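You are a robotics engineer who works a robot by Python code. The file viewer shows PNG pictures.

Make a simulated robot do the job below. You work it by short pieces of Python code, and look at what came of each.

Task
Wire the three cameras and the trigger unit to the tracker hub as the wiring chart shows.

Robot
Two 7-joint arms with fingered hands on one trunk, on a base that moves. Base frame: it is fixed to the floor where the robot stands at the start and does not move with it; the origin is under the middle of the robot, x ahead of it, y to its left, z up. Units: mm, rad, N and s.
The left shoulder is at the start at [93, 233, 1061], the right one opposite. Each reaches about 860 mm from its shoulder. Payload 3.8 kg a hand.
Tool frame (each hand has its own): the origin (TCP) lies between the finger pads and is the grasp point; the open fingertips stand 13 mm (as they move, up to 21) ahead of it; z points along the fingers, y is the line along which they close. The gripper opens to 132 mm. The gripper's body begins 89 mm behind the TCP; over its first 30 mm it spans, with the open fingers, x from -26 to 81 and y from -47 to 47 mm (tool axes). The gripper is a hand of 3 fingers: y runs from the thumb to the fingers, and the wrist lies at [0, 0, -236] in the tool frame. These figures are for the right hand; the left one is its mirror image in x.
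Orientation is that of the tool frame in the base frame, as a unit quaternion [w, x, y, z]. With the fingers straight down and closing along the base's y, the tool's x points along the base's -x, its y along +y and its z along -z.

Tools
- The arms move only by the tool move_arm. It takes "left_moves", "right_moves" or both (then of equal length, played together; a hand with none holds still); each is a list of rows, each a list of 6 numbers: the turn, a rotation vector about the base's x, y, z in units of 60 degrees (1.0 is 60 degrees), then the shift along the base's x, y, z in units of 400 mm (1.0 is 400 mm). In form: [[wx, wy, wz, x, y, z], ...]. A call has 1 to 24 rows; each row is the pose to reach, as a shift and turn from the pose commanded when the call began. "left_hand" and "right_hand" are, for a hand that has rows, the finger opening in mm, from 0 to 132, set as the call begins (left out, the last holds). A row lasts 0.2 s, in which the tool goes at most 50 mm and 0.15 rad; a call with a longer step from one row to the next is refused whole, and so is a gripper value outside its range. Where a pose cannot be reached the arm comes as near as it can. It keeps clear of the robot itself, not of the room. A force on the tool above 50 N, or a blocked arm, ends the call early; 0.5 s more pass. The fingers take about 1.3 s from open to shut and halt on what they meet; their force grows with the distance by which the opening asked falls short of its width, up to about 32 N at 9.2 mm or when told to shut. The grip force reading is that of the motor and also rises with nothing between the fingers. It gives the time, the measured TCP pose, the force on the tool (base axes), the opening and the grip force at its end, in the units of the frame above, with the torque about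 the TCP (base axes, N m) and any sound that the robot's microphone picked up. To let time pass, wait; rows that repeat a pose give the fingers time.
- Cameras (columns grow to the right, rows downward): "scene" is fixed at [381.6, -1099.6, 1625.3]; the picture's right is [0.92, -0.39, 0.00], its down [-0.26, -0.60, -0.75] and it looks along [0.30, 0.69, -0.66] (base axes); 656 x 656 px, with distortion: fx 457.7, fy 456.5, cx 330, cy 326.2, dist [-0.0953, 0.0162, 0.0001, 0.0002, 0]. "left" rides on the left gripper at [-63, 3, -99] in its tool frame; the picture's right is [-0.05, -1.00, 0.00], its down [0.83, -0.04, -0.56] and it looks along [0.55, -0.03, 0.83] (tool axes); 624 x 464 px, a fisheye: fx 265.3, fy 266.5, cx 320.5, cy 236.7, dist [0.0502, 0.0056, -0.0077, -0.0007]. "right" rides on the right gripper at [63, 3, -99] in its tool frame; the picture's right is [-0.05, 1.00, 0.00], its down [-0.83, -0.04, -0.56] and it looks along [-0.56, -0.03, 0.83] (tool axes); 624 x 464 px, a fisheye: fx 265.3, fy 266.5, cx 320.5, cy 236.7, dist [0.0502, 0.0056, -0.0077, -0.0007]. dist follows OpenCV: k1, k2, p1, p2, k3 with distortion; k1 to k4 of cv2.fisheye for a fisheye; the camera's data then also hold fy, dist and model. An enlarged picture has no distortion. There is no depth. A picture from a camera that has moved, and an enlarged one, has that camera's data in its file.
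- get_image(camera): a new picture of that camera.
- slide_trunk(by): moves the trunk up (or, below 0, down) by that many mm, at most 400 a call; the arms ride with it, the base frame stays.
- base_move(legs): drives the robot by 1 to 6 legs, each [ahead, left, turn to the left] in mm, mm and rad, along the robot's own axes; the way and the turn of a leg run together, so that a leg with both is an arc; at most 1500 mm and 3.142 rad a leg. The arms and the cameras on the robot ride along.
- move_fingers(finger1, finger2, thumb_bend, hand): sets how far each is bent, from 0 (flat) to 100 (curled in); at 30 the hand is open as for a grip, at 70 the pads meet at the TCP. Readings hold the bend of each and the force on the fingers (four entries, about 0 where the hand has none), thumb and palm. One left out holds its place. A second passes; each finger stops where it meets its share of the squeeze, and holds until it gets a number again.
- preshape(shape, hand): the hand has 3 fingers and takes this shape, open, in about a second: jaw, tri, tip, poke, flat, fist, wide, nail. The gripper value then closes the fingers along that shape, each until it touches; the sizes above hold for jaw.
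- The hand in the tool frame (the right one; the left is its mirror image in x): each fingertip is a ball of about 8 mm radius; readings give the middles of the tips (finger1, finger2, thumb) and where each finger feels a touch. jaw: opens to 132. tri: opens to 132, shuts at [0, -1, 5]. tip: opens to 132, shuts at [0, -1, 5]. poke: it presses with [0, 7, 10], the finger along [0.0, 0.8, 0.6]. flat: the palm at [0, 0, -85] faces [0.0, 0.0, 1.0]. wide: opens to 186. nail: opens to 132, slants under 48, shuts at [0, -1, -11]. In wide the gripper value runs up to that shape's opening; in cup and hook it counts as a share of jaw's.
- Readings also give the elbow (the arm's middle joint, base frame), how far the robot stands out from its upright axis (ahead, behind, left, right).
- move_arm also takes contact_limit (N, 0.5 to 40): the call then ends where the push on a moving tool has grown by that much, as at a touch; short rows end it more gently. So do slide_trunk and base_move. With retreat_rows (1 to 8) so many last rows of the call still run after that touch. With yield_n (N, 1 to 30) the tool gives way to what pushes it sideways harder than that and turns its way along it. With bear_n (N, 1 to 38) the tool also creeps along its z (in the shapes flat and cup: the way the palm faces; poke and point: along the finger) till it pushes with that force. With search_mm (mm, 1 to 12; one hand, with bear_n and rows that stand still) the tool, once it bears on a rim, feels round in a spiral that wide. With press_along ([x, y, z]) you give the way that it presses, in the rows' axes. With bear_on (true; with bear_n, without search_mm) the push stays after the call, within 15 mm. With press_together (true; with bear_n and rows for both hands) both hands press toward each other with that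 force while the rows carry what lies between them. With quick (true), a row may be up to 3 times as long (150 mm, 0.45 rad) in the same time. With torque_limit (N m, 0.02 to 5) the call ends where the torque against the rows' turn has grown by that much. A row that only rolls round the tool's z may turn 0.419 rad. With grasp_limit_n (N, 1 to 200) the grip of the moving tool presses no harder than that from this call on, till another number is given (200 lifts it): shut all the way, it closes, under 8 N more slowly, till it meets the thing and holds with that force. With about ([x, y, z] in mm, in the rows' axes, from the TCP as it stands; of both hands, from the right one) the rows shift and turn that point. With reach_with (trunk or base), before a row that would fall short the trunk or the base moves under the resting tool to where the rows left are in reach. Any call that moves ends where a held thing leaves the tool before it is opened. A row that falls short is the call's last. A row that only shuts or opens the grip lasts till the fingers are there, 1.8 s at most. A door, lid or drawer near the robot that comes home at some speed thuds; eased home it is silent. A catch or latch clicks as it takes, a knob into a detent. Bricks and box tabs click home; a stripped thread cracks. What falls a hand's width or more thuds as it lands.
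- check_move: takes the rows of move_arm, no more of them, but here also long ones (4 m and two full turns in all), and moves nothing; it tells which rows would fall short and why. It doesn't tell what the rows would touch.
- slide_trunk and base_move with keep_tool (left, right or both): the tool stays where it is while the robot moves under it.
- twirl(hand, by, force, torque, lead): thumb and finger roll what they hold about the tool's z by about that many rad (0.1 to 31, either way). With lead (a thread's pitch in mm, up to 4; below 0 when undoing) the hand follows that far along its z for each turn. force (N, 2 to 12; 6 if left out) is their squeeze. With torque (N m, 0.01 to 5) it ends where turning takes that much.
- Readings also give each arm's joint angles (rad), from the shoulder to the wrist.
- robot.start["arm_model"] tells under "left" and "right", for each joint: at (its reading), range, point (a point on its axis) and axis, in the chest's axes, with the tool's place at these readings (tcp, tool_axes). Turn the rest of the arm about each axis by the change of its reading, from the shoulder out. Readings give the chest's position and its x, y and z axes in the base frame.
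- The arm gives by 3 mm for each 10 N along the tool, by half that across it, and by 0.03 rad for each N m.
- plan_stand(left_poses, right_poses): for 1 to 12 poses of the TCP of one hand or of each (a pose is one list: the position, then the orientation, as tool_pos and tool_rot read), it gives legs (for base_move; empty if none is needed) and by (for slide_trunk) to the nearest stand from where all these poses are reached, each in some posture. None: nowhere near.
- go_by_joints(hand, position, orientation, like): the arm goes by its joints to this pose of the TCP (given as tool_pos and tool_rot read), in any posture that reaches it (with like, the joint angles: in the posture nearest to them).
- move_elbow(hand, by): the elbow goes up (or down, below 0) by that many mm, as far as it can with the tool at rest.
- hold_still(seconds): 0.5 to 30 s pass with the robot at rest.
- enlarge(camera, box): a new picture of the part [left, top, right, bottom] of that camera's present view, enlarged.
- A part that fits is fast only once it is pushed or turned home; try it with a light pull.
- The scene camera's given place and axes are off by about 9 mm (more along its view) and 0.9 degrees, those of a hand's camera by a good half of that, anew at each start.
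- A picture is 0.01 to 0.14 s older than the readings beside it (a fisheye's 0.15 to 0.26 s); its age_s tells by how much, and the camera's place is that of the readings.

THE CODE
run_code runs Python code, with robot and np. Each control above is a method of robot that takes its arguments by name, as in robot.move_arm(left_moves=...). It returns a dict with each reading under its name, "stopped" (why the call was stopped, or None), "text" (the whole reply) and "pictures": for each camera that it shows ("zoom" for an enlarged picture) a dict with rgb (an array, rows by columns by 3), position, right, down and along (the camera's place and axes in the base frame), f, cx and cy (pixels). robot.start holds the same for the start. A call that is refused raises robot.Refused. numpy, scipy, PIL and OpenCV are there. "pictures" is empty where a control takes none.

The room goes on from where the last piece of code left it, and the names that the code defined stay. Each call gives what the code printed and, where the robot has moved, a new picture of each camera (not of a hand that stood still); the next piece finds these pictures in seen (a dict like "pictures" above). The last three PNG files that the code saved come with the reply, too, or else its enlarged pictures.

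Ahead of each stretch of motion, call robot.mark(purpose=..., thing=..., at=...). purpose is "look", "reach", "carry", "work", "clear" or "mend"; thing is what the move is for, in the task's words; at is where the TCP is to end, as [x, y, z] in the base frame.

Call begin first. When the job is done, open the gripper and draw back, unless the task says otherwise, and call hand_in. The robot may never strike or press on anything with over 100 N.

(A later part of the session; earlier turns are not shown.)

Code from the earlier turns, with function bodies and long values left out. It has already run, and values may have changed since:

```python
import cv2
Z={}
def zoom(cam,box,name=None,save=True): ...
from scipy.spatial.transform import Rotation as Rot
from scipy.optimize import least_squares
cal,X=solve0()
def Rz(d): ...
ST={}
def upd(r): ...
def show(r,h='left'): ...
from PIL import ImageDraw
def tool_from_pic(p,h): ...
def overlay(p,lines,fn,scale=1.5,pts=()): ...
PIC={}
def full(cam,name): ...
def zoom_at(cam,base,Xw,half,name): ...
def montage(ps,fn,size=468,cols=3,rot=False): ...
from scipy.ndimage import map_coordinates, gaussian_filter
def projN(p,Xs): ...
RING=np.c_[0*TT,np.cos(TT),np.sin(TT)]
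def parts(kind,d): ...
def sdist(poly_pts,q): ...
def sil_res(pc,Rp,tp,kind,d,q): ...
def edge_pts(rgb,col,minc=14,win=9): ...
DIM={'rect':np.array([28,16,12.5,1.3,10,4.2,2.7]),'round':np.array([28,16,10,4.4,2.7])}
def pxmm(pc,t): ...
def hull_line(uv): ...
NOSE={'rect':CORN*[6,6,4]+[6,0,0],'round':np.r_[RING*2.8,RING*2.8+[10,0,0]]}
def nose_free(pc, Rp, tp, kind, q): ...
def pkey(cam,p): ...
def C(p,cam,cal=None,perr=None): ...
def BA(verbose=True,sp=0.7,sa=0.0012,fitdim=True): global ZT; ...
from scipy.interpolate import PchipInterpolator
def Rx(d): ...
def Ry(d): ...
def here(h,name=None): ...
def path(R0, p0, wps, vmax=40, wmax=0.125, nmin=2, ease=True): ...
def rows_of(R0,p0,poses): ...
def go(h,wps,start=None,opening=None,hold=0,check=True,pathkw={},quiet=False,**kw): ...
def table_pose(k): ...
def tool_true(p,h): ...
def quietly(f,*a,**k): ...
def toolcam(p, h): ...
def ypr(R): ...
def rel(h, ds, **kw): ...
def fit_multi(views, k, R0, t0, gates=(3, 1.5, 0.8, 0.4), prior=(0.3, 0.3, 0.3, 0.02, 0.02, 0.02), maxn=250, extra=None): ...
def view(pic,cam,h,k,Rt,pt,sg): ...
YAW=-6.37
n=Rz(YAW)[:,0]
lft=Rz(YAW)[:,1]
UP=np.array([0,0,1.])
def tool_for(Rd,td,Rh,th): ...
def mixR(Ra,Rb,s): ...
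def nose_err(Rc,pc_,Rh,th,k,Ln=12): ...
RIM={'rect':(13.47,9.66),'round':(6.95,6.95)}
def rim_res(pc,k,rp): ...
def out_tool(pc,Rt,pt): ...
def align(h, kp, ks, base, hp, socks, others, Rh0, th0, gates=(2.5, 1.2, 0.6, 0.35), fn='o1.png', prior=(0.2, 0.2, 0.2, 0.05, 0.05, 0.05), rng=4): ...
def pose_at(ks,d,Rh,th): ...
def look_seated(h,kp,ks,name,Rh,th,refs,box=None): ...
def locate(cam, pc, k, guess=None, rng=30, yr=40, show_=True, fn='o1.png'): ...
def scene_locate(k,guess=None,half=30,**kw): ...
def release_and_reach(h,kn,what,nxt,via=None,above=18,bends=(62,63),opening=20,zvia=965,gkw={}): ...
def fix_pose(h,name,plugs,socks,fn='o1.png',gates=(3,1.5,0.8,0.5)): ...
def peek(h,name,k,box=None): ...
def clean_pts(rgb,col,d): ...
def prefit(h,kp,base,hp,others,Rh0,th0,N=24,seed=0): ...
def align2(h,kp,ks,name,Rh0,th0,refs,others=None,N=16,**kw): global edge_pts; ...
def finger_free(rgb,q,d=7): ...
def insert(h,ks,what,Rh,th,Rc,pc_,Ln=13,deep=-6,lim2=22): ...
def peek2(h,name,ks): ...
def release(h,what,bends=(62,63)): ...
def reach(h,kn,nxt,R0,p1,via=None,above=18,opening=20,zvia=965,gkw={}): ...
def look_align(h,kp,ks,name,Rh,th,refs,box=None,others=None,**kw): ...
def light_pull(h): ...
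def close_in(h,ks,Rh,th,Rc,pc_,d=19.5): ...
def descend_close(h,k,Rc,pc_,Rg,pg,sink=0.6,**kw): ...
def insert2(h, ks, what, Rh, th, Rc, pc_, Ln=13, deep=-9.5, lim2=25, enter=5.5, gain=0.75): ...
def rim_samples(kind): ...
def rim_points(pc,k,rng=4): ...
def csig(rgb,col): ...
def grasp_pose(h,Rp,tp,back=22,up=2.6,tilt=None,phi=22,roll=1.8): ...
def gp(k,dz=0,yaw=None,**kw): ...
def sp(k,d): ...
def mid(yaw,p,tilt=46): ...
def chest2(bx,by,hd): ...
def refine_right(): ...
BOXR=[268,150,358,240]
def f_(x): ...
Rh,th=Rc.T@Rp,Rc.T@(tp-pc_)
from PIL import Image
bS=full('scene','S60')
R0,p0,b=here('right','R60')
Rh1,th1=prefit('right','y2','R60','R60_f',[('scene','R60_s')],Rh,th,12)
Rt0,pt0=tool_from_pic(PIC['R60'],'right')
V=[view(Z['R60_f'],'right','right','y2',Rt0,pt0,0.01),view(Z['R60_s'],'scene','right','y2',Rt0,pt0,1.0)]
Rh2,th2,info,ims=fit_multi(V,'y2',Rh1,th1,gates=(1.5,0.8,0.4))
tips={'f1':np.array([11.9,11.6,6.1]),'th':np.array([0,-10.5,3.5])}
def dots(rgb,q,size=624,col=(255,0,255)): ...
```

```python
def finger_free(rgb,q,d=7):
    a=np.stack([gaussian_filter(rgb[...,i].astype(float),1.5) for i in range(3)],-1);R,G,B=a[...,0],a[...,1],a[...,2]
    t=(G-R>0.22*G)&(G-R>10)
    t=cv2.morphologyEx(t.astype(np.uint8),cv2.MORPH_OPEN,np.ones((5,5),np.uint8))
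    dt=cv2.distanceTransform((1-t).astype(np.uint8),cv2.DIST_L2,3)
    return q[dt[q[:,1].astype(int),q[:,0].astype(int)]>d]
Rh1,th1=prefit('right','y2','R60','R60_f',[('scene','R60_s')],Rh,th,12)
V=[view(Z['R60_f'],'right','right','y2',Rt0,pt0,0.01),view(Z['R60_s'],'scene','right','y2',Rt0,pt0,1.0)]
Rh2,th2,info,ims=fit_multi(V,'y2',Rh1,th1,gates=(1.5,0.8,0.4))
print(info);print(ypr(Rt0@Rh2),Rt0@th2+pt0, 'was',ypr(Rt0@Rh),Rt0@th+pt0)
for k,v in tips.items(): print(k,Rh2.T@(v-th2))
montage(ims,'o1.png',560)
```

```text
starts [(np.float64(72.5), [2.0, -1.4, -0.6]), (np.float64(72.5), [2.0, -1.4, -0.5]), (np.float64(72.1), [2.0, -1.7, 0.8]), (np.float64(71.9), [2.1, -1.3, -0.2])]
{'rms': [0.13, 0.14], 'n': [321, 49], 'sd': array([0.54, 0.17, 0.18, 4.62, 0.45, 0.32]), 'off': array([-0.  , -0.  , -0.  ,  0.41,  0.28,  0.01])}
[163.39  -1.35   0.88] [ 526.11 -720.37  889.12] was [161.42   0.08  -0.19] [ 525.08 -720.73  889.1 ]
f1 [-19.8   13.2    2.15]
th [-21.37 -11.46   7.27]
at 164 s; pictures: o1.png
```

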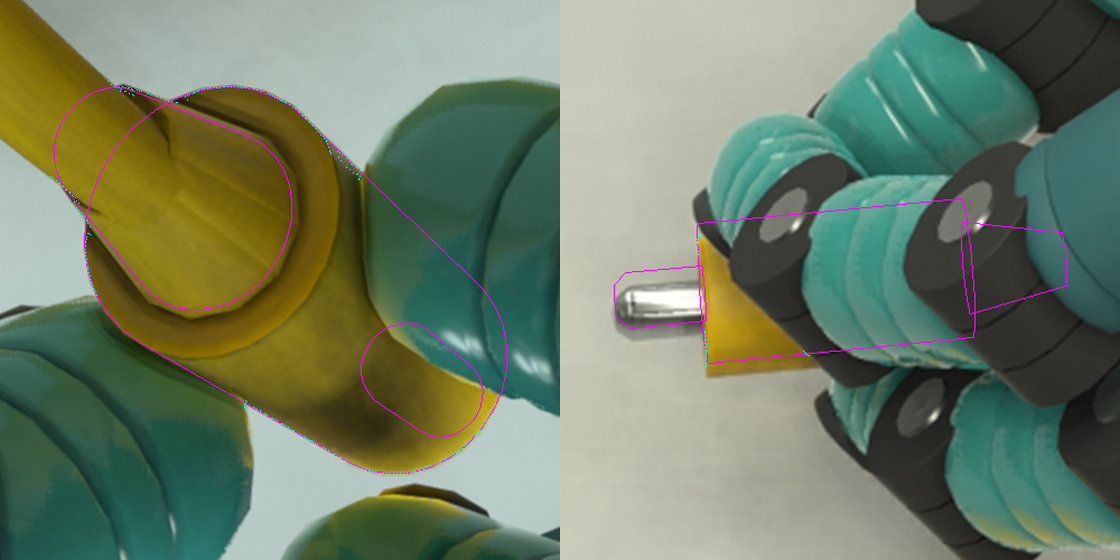

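```python
Rh,th=Rh2,th2
# roll of a round plug is free: keep the hand upright as planned
Rg_,_=sp('OUT',26)
def unroll(Rh,Rtool):
    # turn the plug frame about its own axis so that its 'up' is nearest the world's up for this tool orientation
    u=Rh.T@(Rtool.T@UP);a=np.arctan2(-u[1],u[2]);return Rh@Rot.from_rotvec([a,0,0]).as_matrix()
Rh=unroll(Rh,Rg_)
Rt,pt=pose_at('OUT',26,Rh,th)
print(ypr(Rt@Rh),pt,np.degrees(Rot.from_matrix(Rt@Rg_.T).as_rotvec()))
R0,p0,_=here('right')
wps=[mid(110,[580,-690,928]),mid(50,[655,-695,930]),(Rt,pt)]
poses=path(R0,p0,wps,vmax=35,wmax=0.148)
st=[np.linalg.norm(Rot.from_matrix(b[0]@a[0].T).as_rotvec()) for a,b in zip([(R0,p0)]+poses,poses)]
print(len(poses),max(st))
print(robot.check_move(right_moves=rows_of(R0,p0,poses[:24]))['text'])
```

```text
[-6.37  0.   -0.  ] [ 730.86 -728.56  918.28] [ 0.16  1.86 -2.69]
23 0.13700010453668876
every row is in reach
right fingertips at the last pose, as now bent (base frame): [[732.0, -714.0, 909.0], [742.0, -730.0, 925.0], [728.0, -739.0, 913.0]]
at 164 s; pictures: scene
```

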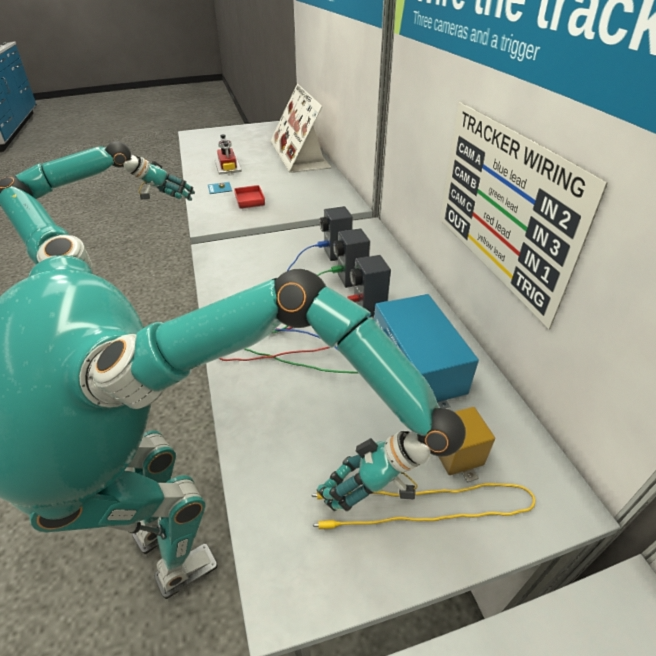

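```python
robot.mark(purpose='carry',thing='yellow lead, plug for OUT',at=[float(v) for v in pt])
r=upd(robot.move_arm(right_moves=rows_of(R0,p0,poses+[poses[-1]])));show(r,'right')
R1_,p1_=peek2('right','R61','OUT')
```

```text
t 168.6 stopped None
  tool_pos [728.5, -728.7, 919.2];  tool_rot [0.378, 0.253, 0.89, 0.024];  ft_force [0.6, 0.5, 0.1];  moment [0.02, -0.01, -0.02];  grip_width 2.0;  finger_force 3.7;  bend [68.0, 71.0, 69.0];  finger forces [2.6, 0.0, 0.0, 0.0, 2.4, 0.1];  fingertips [[11.8, 11.3, 5.7], [-11.7, 6.3, 3.3], [0.2, -9.8, 3.5]];  joint angles [2.576, 0.56, 2.019, 2.094, 2.087, 1.154, 0.063];  elbow [564.8, -426.0, 1214.1];
   ["right joints allow a turn about the tool's z of: [3.142, -3.84]", 'robot x, y, heading: [133.4, -268.5, 0.267]', 'chest position: [177.7, -260.6, 1048.2]']
at 169 s; pictures: scene, right, o1.png
```

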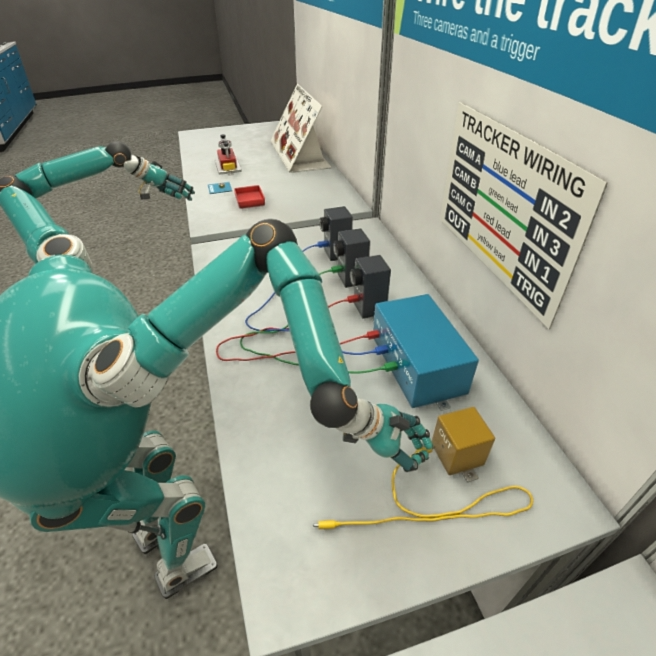

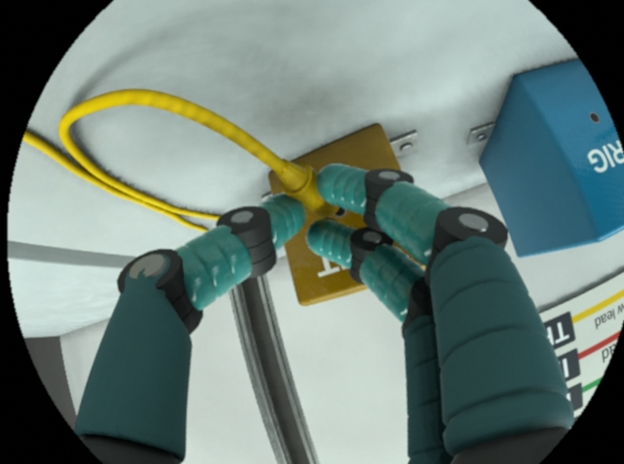

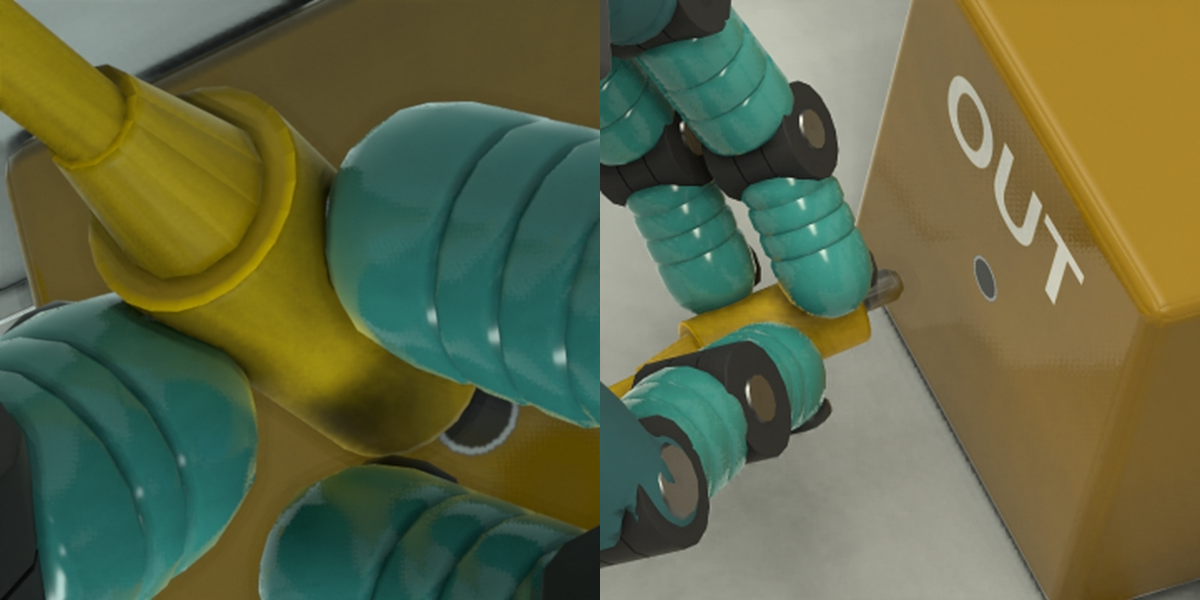

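```python
zoom_at('scene',PIC['SR61'],X['OUT']-n*30,24,'R61_s2')
def ysig(rgb):
    a=np.stack([gaussian_filter(rgb[...,i].astype(float),1.0) for i in range(3)],-1);R,G,B=a[...,0],a[...,1],a[...,2]
    return G/(R+1),B/(G+1)
ims=[]
for k in['R61_f','R61_s2']:
    g,b=ysig(Z[k]['rgb'])
    ims+= [Image.fromarray(Z[k]['rgb']),Image.fromarray(np.clip((g-0.65)/0.35*255,0,255).astype(np.uint8)).convert('RGB'),Image.fromarray(np.clip(b/0.6*255,0,255).astype(np.uint8)).convert('RGB')]
montage(ims,'o1.png',520)
```

```text
at 169 s; pictures: o1.png
```

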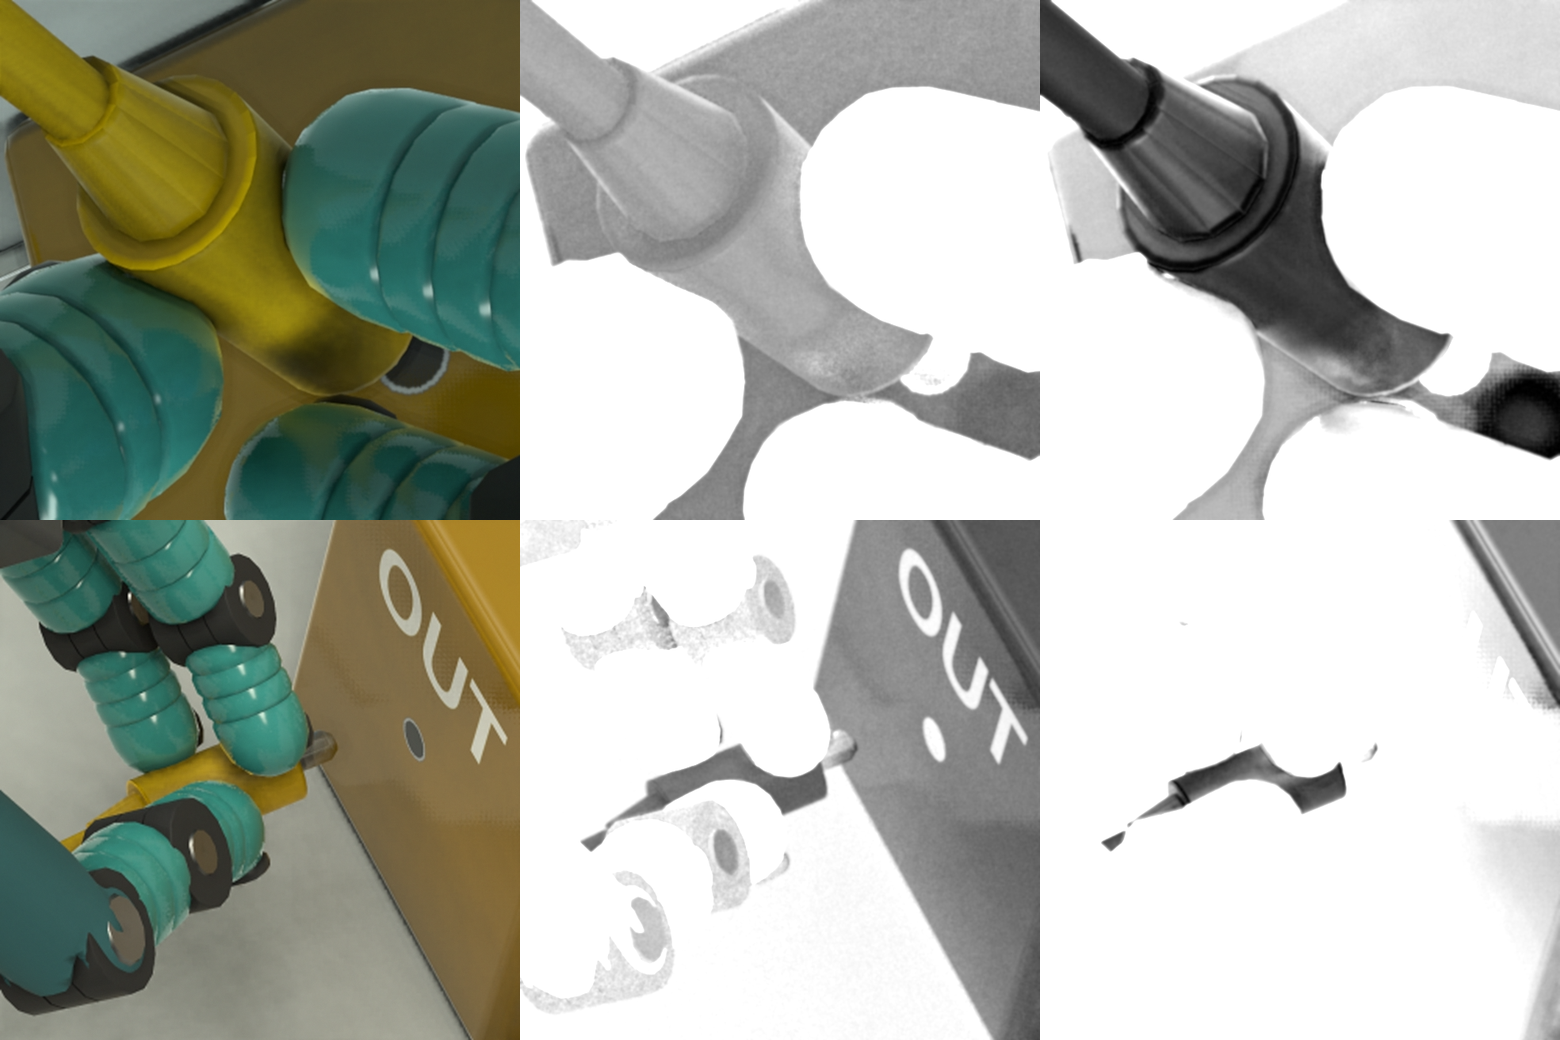

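```python
edge_pts_old=edge_pts
def iso_pts(f_):
    pts=[]
    a,b_=f_[:,:-1],f_[:,1:];m=(a*b_<0);v,u=np.nonzero(m);pts.append(np.c_[u+a[m]/(a[m]-b_[m]),v])
    a,b_=f_[:-1],f_[1:];m=(a*b_<0);v,u=np.nonzero(m);pts.append(np.c_[u,v+a[m]/(a[m]-b_[m])])
    return np.concatenate(pts)
def ochre_pts(rgb):
    a=np.stack([gaussian_filter(rgb[...,i].astype(float),1.3) for i in range(3)],-1);R,G,B=a[...,0],a[...,1],a[...,2]
    g=G/(R+1);b=B/(G+1)
    return g,b
g,b=ochre_pts(Z['R61_f']['rgb'])
for nm,(u,v) in dict(bg_top=(330,80),bg_left=(50,230),bg_bot=(290,440),bg_r=(520,490),body=(300,330),front=(450,420),ring=(250,110),ring2=(110,260),dark=(390,420),edge=(320,170)).items(): print(nm,g[v,u].round(3),b[v,u].round(3))
f_=np.minimum((g-0.835)/0.05,(0.62-b)/0.3)
q=iso_pts(f_);q=finger_free(Z['R61_f']['rgb'],q,5)
montage([dots(Z['R61_f']['rgb'],q,900)],'o1.png',900)
```

```text
bg_top 0.87 0.546
bg_left 0.856 0.489
bg_bot 0.834 0.437
bg_r 0.81 0.177
body 0.886 0.14
front 0.878 0.225
ring 0.864 0.295
ring2 0.864 0.269
dark 0.886 0.184
edge 0.91 0.386
at 169 s; pictures: o1.png
```

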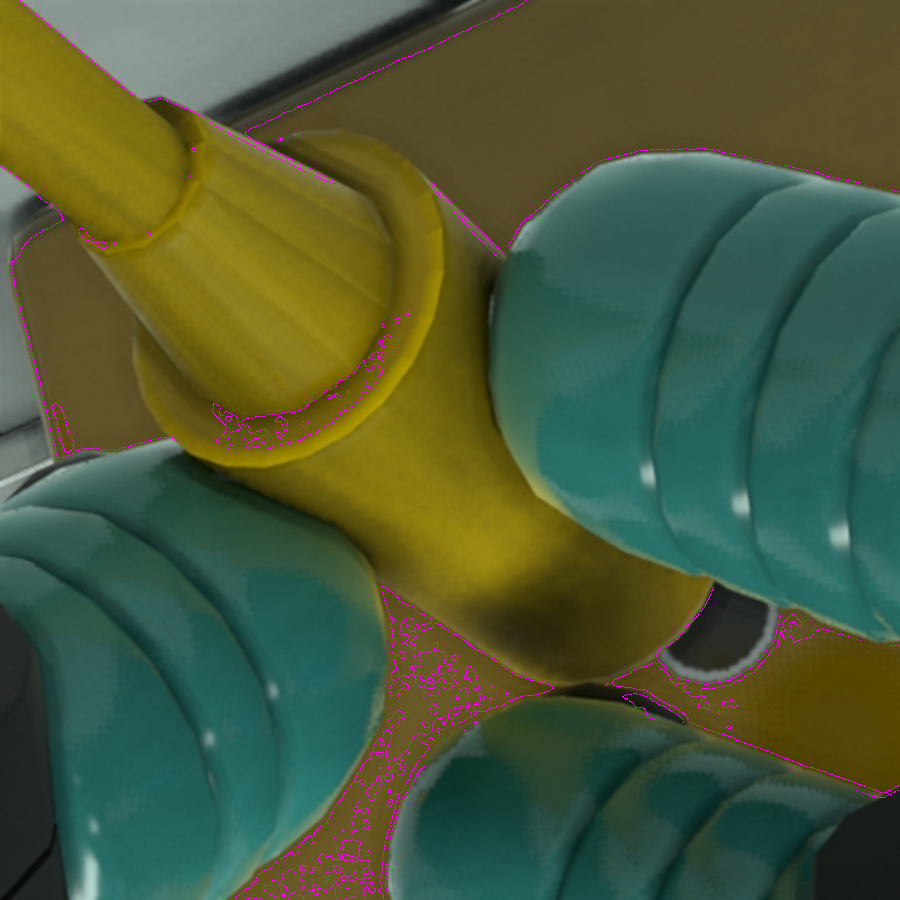

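```python
zoom_at('scene',PIC['SR61'],X['OUT']-n*28,16,'R61_s3')
def grid(rgb,size=1000,step=100,gain=1.0,gamma=1.0):
    a=np.clip(255*(rgb/255.*gain)**gamma,0,255).astype(np.uint8)
    im=Image.fromarray(a).resize((size,size),Image.BICUBIC);d=ImageDraw.Draw(im)
    for t in range(step,size,step):
        d.line([(t,0),(t,8)],fill=(255,0,0));d.text((t+2,8),str(t),fill=(255,0,0));d.line([(0,t),(8,t)],fill=(255,0,0));d.text((10,t-5),str(t),fill=(255,0,0))
        for s in range(step,size,step): d.point((t,s),fill=(255,0,0))
    return im
grid(Z['R61_s3']['rgb'],gain=1.3).save('o1.png')
print(NOSE['round'].max(0),NOSE['round'].min(0),RIM)
```

```text
[9.3  2.75 2.75] [ 0.   -2.75 -2.75] {'rect': (13.47, 9.66), 'round': (6.95, 6.95)}
at 169 s; pictures: o1.png
```

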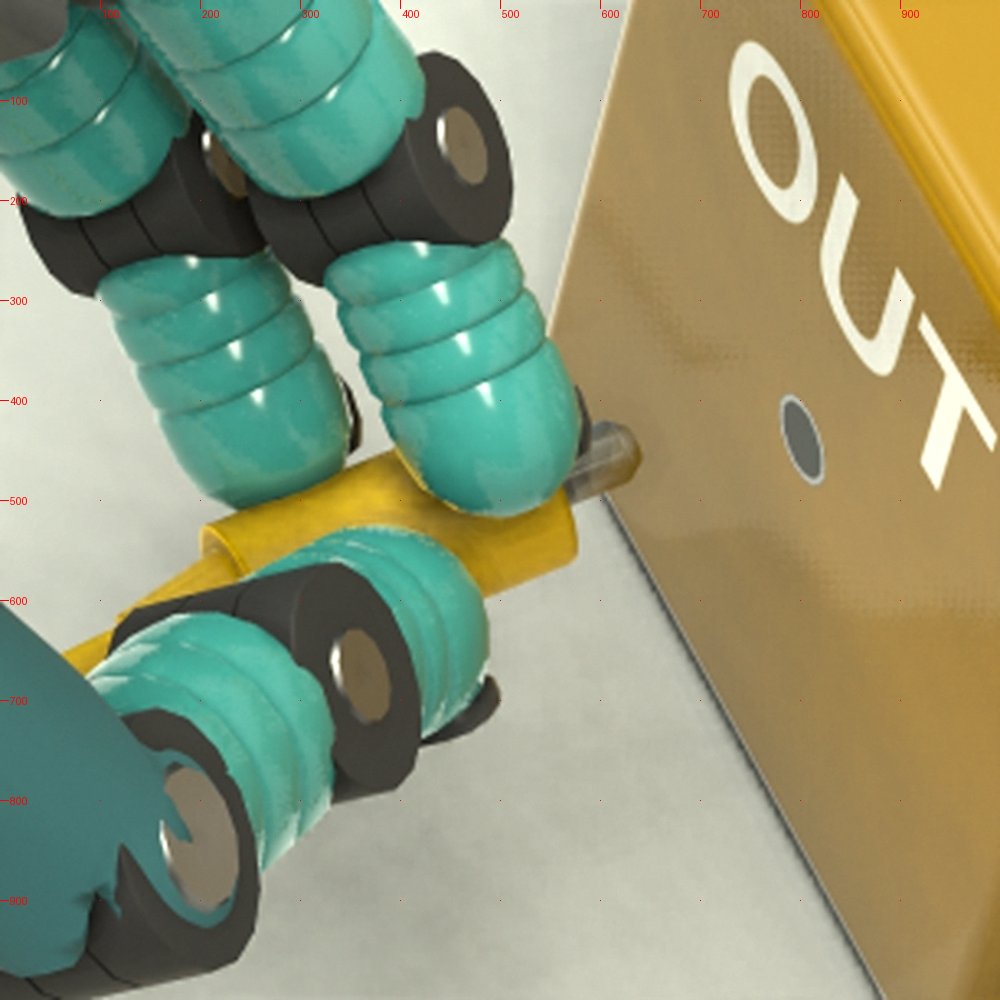

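```python
def snap_line(rgb,pts,size,rng=3.0,step=3.0,sig=1.0):
    s=rgb.shape[0]/size;P=(np.array(pts,float)+.5)*s-.5;d=np.r_[0,np.cumsum(np.linalg.norm(np.diff(P,axis=0),axis=1))]
    t=np.linspace(0,d[-1],max(2,int(d[-1]/step)));I=PchipInterpolator(d,P) if len(P)>2 else None
    Q=I(t) if I else P[0]+np.outer(t/d[-1],P[1]-P[0]);T=I.derivative()(t) if I else np.tile(P[1]-P[0],(len(t),1));T/=np.linalg.norm(T,axis=1)[:,None];N=np.c_[-T[:,1],T[:,0]]
    a=[gaussian_filter(rgb[...,i].astype(float),sig) for i in range(3)];ds=np.arange(-rng-1,rng+1.01,0.25);out=[]
    for q,nn,tt in zip(Q,N,T):
        pr=np.mean([[map_coordinates(c,(q+tt*o+np.outer(ds,nn)).T[::-1],order=1,mode='nearest') for c in a] for o in(-2,-1,0,1,2)],0)
        g=np.linalg.norm(pr[:,8:]-pr[:,:-8],axis=0)*np.exp(-(ds[4:-4]/(1.5*rng))**2);i=g.argmax()
        if 0<i<len(g)-1: out.append(q+nn*ds[4:-4][i])
    return np.array(out).reshape(-1,2)
def snap_all(rgb,lines,size,**kw): return np.concatenate([snap_line(rgb,L,size,**kw) for L in lines]) if lines else np.zeros((0,2))
def align_pts(h,ks,base,views,socks,Rh0,th0,fn='o1.png',rng=4,prior=(0.1,0.1,0.1,1,0.02,0.02)):
    # views: (cam, zoom name, {'sil':pts,'rear':pts,'pin':pts}); socks: (cam, zoom name, socket)
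    Rt0,pt0=tool_from_pic(PIC[base],h);D=DIM['round'];Ps=parts('round',D);rear=RING*D[1]/2+[-D[0],0,0]
    V=[(toolcam(Z[z],h) if cam==h else C(Z[z],cam),cam==h,q) for cam,z,q in views];RP=[]
    for cam,z,k in socks:
        tc=toolcam(Z[z],h) if cam==h else C(Z[z],cam);rp=rim_points(out_tool(tc,Rt0,pt0) if cam==h else tc,k,rng)
        if rp is not None and len(rp[0])>=6: RP.append((tc,k,rp,cam==h))
    def un(x): return Rh0@Rot.from_rotvec(x[3:6]/50).as_matrix(),th0+Rh0@x[:3],Rot.from_rotvec(x[9:12]/500).as_matrix()@Rt0,pt0+x[6:9]
    def cam_(pc,inh,x):
        if inh: return out_tool(pc,*un(x)[2:])
        q=dict(pc);q['position']=pc['position']+x[12:15];return q
    def res(x):
        Rh,th,Rt,pt=un(x);R,t=Rt@Rh,Rt@th+pt;o=[]
        for pc,inh,q in V:
            c=cam_(pc,inh,x);s=pxmm(c,t)
            for key,qq in q.items():
                if not len(qq): continue
                e=sil_res(c,R,t,'round',D,qq) if key=='sil' else sdist(projN(c,(rear if key=='rear' else NOSE['round'])@R.T+t),qq)
                o.append((('h' if inh else 's')+key,e/s,0.4 if inh else 0.5))
        for tc,k,rp,inh in RP: o.append((('h' if inh else 's')+k,rim_res(cam_(tc,inh,x),k,rp),0.3 if k==ks else 1.2))
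        return o
    x=np.zeros(15)
    for g in(2,0.6,0.3):
        f_=lambda x:np.concatenate([np.arcsinh(e/(g/3))*(g/3)/sg for _,e,sg in res(x)]+[x[:6]*np.array(prior),x[6:9]/1.5,x[9:12]/500/0.002,x[12:]/0.3])
        s=least_squares(f_,x);x=s.x
    Rh,th,Rt,pt=un(x);cov=np.linalg.inv(s.jac.T@s.jac)
    ne=lambda x:np.r_[nose_err(un(x)[2],un(x)[3],un(x)[0],un(x)[1],ks,9.3),ypr(Rz(-YAW)@un(x)[2]@un(x)[0])[:2]];J=np.array([(ne(x+d)-ne(x))/1e-3 for d in np.eye(len(x))*1e-3]).T
    print('nose-socket, yaw, pitch',ne(x),'sd',np.sqrt(np.diag(J@cov@J.T)),'| moved in hand',x[:3],np.degrees(x[3:6]/50),'| pose err',x[6:9],'scene',x[12:])
    print('  rms',[(k,len(e),round(float(np.sqrt(np.mean(e**2))),2)) for k,e,_ in res(x)])
    ims=[];R,t=Rt@Rh,Rt@th+pt
    for pc,inh,q in V:
        pc=cam_(pc,inh,x);S=700/pc['rgb'].shape[0];im=Image.fromarray(pc['rgb']).resize((700,700),Image.BICUBIC);d=ImageDraw.Draw(im);T=lambda a:((a[0]+.5)*S-.5,(a[1]+.5)*S-.5)
        for Pp in Ps+[NOSE['round'],rear]: d.line([T(a) for a in hull_line(projN(pc,Pp@R.T+t))],fill=(255,0,255))
        for qq in q.values():
            for a in qq: d.point(T(a),fill=(0,255,255))
        for a in projN(pc,X[ks]+rim_samples('round')[0]@np.array([lft,UP])): d.point(T(a),fill=(255,0,0))
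        ims.append(im)
    montage(ims,fn,700)
    return Rh,th,Rt,pt
hf=Z['R61_f']['rgb'];sf=Z['R61_s3']['rgb']
qh=dict(sil=snap_all(hf,[[(170,101),(230,128),(270,147)],[(90,258),(110,288),(130,315)],[(300,133),(330,129),(375,140),(405,160)],[(440,192),(470,222),(497,250)],[(133,345),(137,385),(160,425)],[(390,590),(430,617),(480,650),(520,673)],[(620,675),(660,652),(690,620),(706,592)]],900,rng=3),
        rear=snap_all(hf,[[(441,225),(443,270),(432,330),(400,385),(330,445),(260,467),(205,459)]],900,rng=3))
qs=dict(sil=snap_all(sf,[[(215,520),(250,509)],[(345,468),(390,449)],[(490,594),(530,579),(568,565)],[(577,550),(576,530),(570,505)],[(203,532),(202,548)],[(198,560),(150,594)]],1000,rng=3,sig=1.2),
        pin=snap_all(sf,[[(575,502),(600,493),(628,481)],[(595,424),(615,420)]],1000,rng=3,sig=1.2))
zoom_at('right',PIC['R61'],X['TRIG'],30,'R61_TRIG')
Rh1,th1,Rc,pc_=align_pts('right','OUT','R61',[('right','R61_f',qh),('scene','R61_s3',qs)],[('right','R61_f','OUT'),('scene','R61_s3','OUT'),('right','R61_TRIG','TRIG')],Rh,th)
print(ST['right_fingertips'],[Rh1.T@(np.array(v)-th1) for v in ST['right_fingertips']])
```

```text
nose-socket, yaw, pitch [-15.77   1.37   4.03   2.97  -7.37] sd [0.19 0.12 0.14 0.19 0.23] | moved in hand [-0.9   0.94  1.58] [-0.03 -7.08  3.06] | pose err [ 0.38 -1.44  0.42] scene [0.07 0.01 0.04]
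  rms [('hsil', 167, 0.13), ('hrear', 90, 0.03), ('ssil', 61, 0.08), ('spin', 16, 0.11), ('hOUT', 22, 0.08), ('sOUT', 48, 0.1), ('hTRIG', 48, 1.48)]
[[11.8, 11.3, 5.7], [-11.7, 6.3, 3.3], [0.2, -9.8, 3.5]] [array([-18.26,  12.93,   3.46]), array([-5.45, -1.5 , 17.98]), array([-20.14, -10.75,   7.99])]
at 169 s; pictures: o1.png
```

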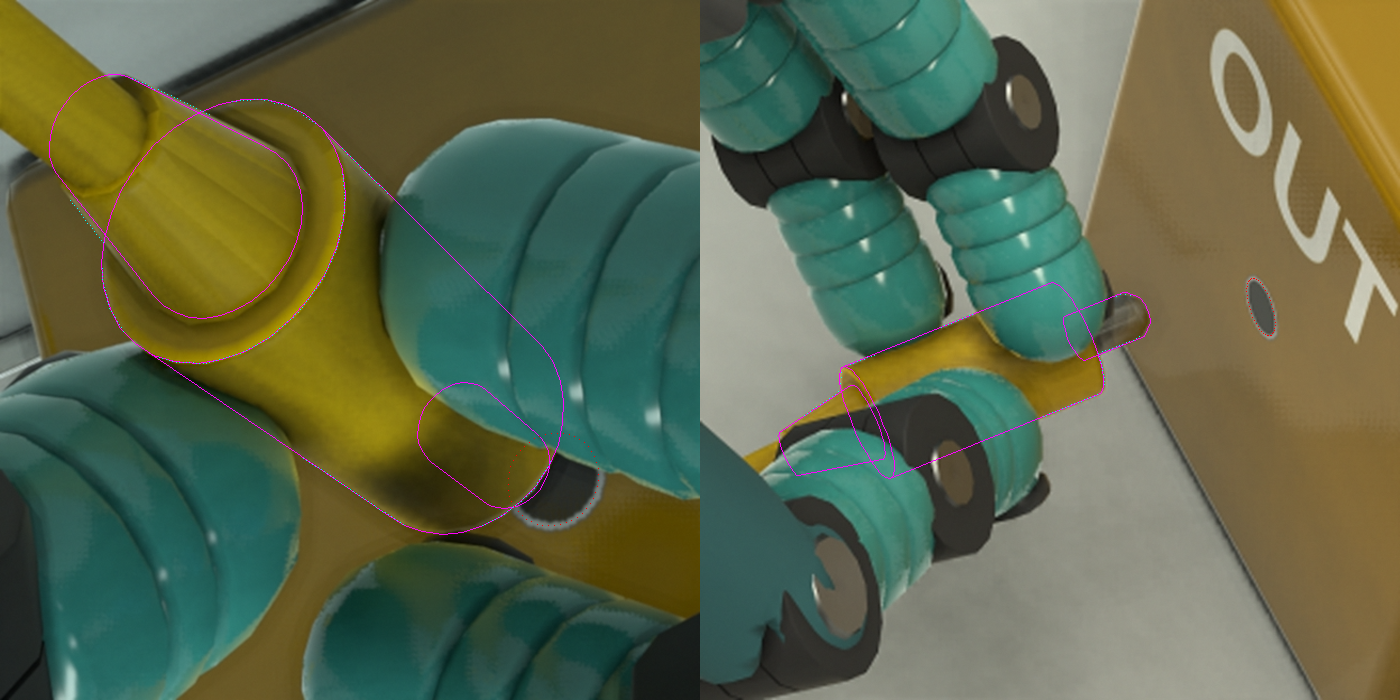

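```python
Rh,th=Rh1,th1
FB=[250,112,442,304]
zoom('right',FB,'R61_w');zoom('right',[300,245,364,309],'R61_w2')
def busy(rgb,grow=9):
    a=np.stack([gaussian_filter(rgb[...,i].astype(float),1.5) for i in range(3)],-1);R,G,B=a[...,0],a[...,1],a[...,2]
    t=((G-R>0.22*G)&(G-R>8))|((a.max(2)<62)&(a.max(2)-a.min(2)<14))|((B<0.33*G)&(G>0.85*R))
    t=cv2.morphologyEx(t.astype(np.uint8),cv2.MORPH_OPEN,np.ones((7,7),np.uint8))
    return cv2.distanceTransform((1-t).astype(np.uint8),cv2.DIST_L2,3)<grow
def on_face(pc,uv,k):
    d=np.outer((uv[:,0]-pc['cx'])/pc['f'],pc['right'])+np.outer((uv[:,1]-pc['cy'])/pc['f'],pc['down'])+pc['along']
    return pc['position']+d*(((X[k]-pc['position'])@n)/(d@n))[:,None]
def face_ref(name,h,Rt,pt,k,ok,thr=(25,60),every=4):
    pc=out_tool(toolcam(Z[name],h),Rt,pt);rgb=pc['rgb'];g=gaussian_filter(rgb[...,2].astype(float),1.2)
    e=cv2.Canny(g.astype(np.uint8),*thr)>0;e&=~busy(rgb,14);v,u=np.nonzero(e);uv=np.c_[u,v].astype(float)
    gy,gx=np.gradient(g);N=np.c_[gx[v,u],gy[v,u]];N/=np.linalg.norm(N,axis=1)[:,None]+1e-9
    P=on_face(pc,uv,k);L=np.c_[(P-X[k])@lft,(P-X[k])@UP];m=ok(L);uv,N,P,L=uv[m][::every],N[m][::every],P[m][::every],L[m][::every]
    T=on_face(pc,uv+np.c_[-N[:,1],N[:,0]],k)-P;T/=np.linalg.norm(T,axis=1)[:,None];NN=np.cross(T,n);NN*=np.sign(((on_face(pc,uv+N,k)-P)*NN).sum(1))[:,None]
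    return dict(P=P,N=NN,uv=uv,L=L,pc=pc)
FR=face_ref('R61_w','right',Rc,pc_,'OUT',lambda L:np.ones(len(L),bool),every=1)
import matplotlib
```

```text
Traceback (most recent call last):
  File "code120", line 20, in <module>
    import matplotlib
ModuleNotFoundError: No module named 'matplotlib'
at 169 s; pictures: 496_zoom.png, 497_zoom.png
```

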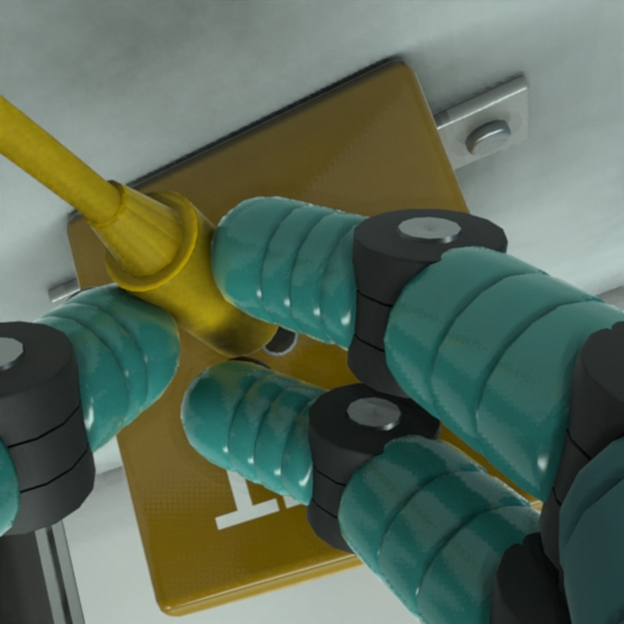

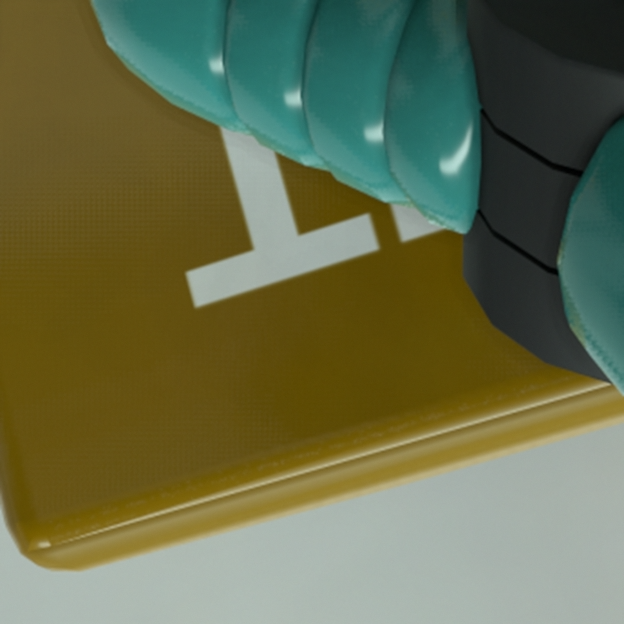

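```python
def line_fit(q):
    c=q.mean(0);u=np.linalg.svd(q-c)[2][0];return c,u
def corners(rgb,poly,size,rng=3):
    # poly: approximate polygon points; returns the inner corners from snapped edges
    Ls=[]
    for a,b in zip(poly[:-1],poly[1:]):
        a,b=np.array(a,float),np.array(b,float);Ls.append(line_fit(snap_line(rgb,[a+(b-a)*.2,a+(b-a)*.8],size,rng=rng,step=1.5)))
    out=[]
    for (c1,u1),(c2,u2) in zip(Ls[:-1],Ls[1:]):
        t=np.linalg.solve(np.c_[u1,-u2],c2-c1);out.append(c1+u1*t[0])
    return np.array(out)
cT=corners(Z['R61_w2']['rgb'],[(222,132),(253,250),(186,272),(196,307),(379,249),(369,213),(298,235),(276,152)],624)
pcw=out_tool(toolcam(Z['R61_w2'],'right'),Rc,pc_);TC=on_face(pcw,cT,'OUT');loc=lambda P,k:np.c_[(P-X[k])@lft,(P-X[k])@UP]
print(loc(TC,'OUT'))
zoom_at('scene',PIC['SR61'],TC.mean(0),10,'R61_sT');ps=C(Z['R61_sT'],'scene')
overlay(Z['R61_sT'],[],'o1.png',1.2,pts=projN(ps,TC))
```

```text
[[-17.1   29.01]
 [-21.82  29.01]
 [-21.81  31.3 ]
 [ -9.32  31.28]
 [ -9.31  28.99]
 [-14.05  28.99]]
at 169 s; pictures: o1.png
```

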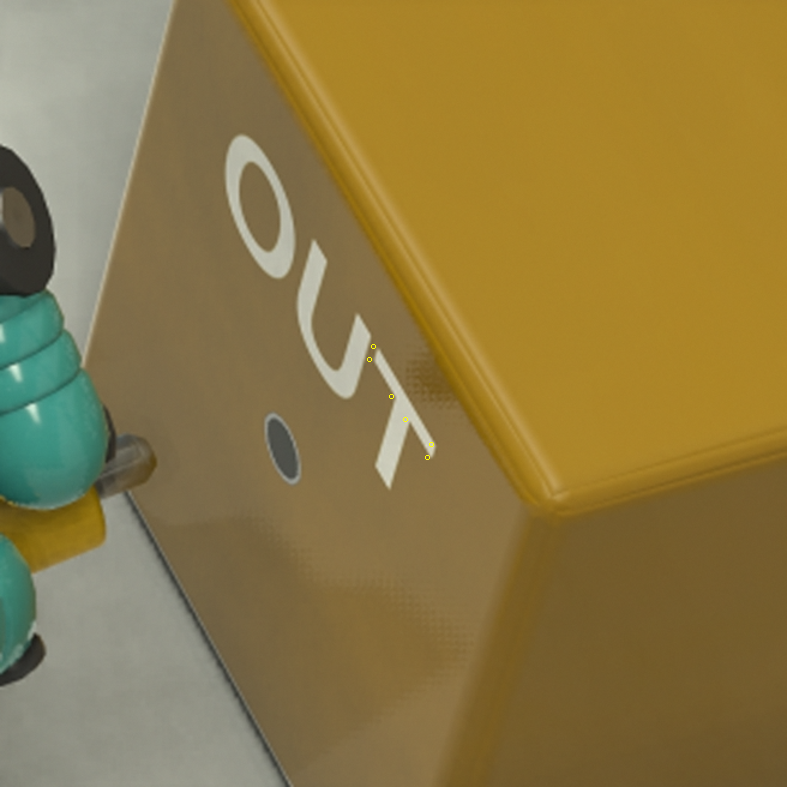

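```python
tipH=th+Rh[:,0]*9.3
Rn=Rz(-2.97)@Rc;pn=X['OUT']-n*4.5-Rn@tipH
poses=path(Rc,pc_,[(Rn,pn)],vmax=4.5,wmax=0.03,ease=False);poses+=[poses[-1]]*2
robot.mark(purpose='carry',thing='yellow lead, plug for OUT',at=[float(v) for v in pn])
r=upd(robot.move_arm(right_moves=rows_of(Rc,pc_,poses)));show(r,'right')
def snaps(name,ks):
    R1_,p1_,b=here('right',name);zoom('right',BOXR,name+'_f');bS=full('scene','S'+name);zoom_at('scene',bS,X[ks]-n*20,16,name+'_s');return b
b=snaps('R62','OUT');zoom_at('right',b,TC.mean(0),32,'R62_T')
grid(Z['R62_f']['rgb'],900,gain=1.3).save('o1.png');grid(Z['R62_s']['rgb'],1000,gain=1.3).save('o2.png');Image.fromarray(Z['R62_T']['rgb']).save('o3.png')
```

```text
t 170.1 stopped stopped in row 5 (right hand): the held thing left the tool; the commanded pose is now the measured one
  tool_pos [740.5, -731.9, 912.7];  tool_rot [0.378, 0.275, 0.884, 0.015];  ft_force [-0.7, 0.1, 0.3];  moment [0.0, 0.0, 0.01];  grip_width 0.0;  finger_force 5.1;  bend [71.0, 72.0, 70.0];  finger forces [0.0, 0.0, 0.0, 0.0, 0.0, 0.1];  fingertips [[12.4, 5.0, 3.9], [-12.0, 3.7, 4.5], [-0.2, -5.3, 2.7]];  joint angles [2.557, 0.541, 2.046, 2.066, 2.114, 1.096, 0.129];  elbow [565.9, -417.7, 1210.6];
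   ["right joints allow a turn about the tool's z of: [3.142, -4.189]", 'robot x, y, heading: [133.4, -268.5, 0.267]', 'chest position: [177.8, -260.6, 1048.1]', 'stopped in row 5 (right hand): the held thing left the tool; the commanded pose is now the measured one']
at 170 s; pictures: scene, right, o1.png, o2.png, o3.png
```

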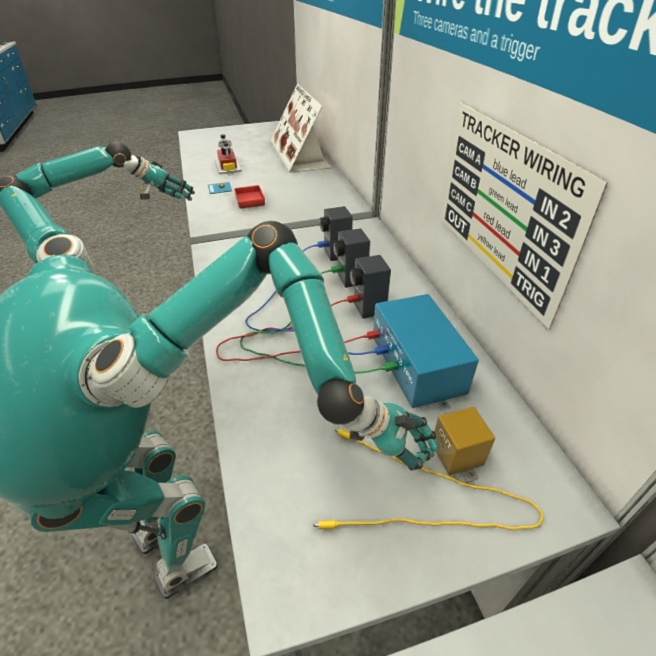

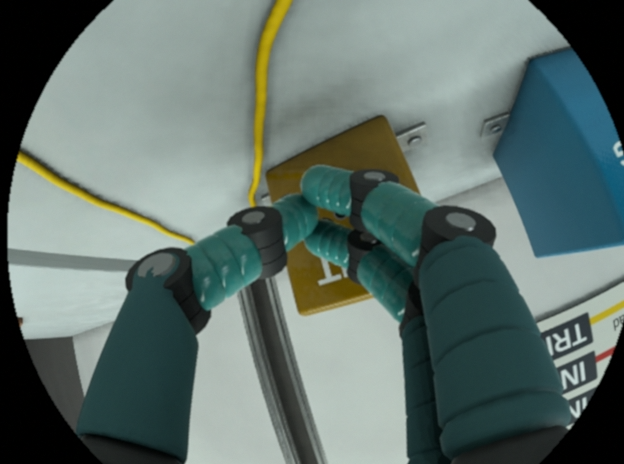

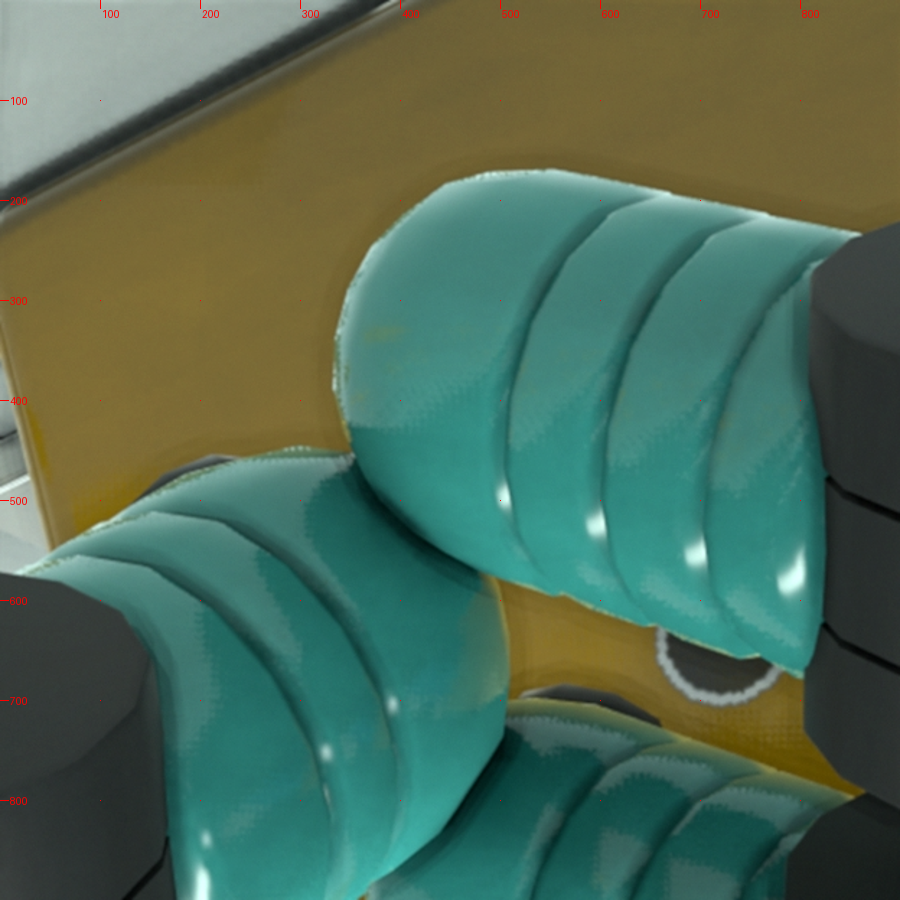

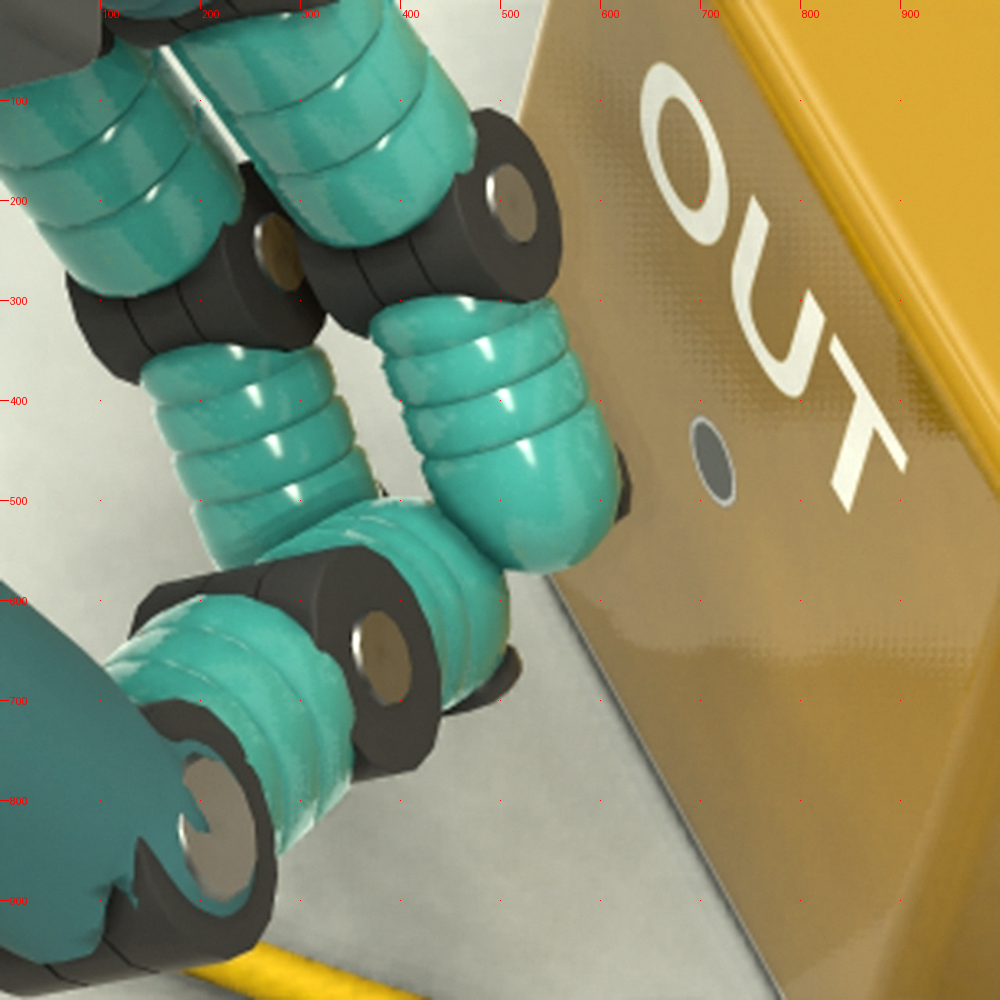

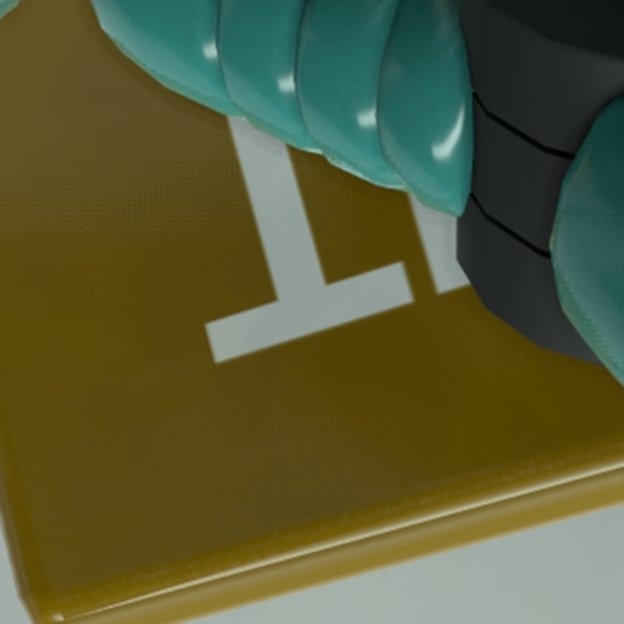

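```python
bS=full('scene','S63');zoom('scene',[290,340,560,610],'S63_a');zoom('scene',[320,410,380,470],'S63_b')
R0,p0,b=here('right','R63');print(p0)
montage([Z['S63_a'],Z['S63_b']],'o1.png',750)
```

```text
[ 742.56 -731.11  914.26]
at 170 s; pictures: o1.png
```

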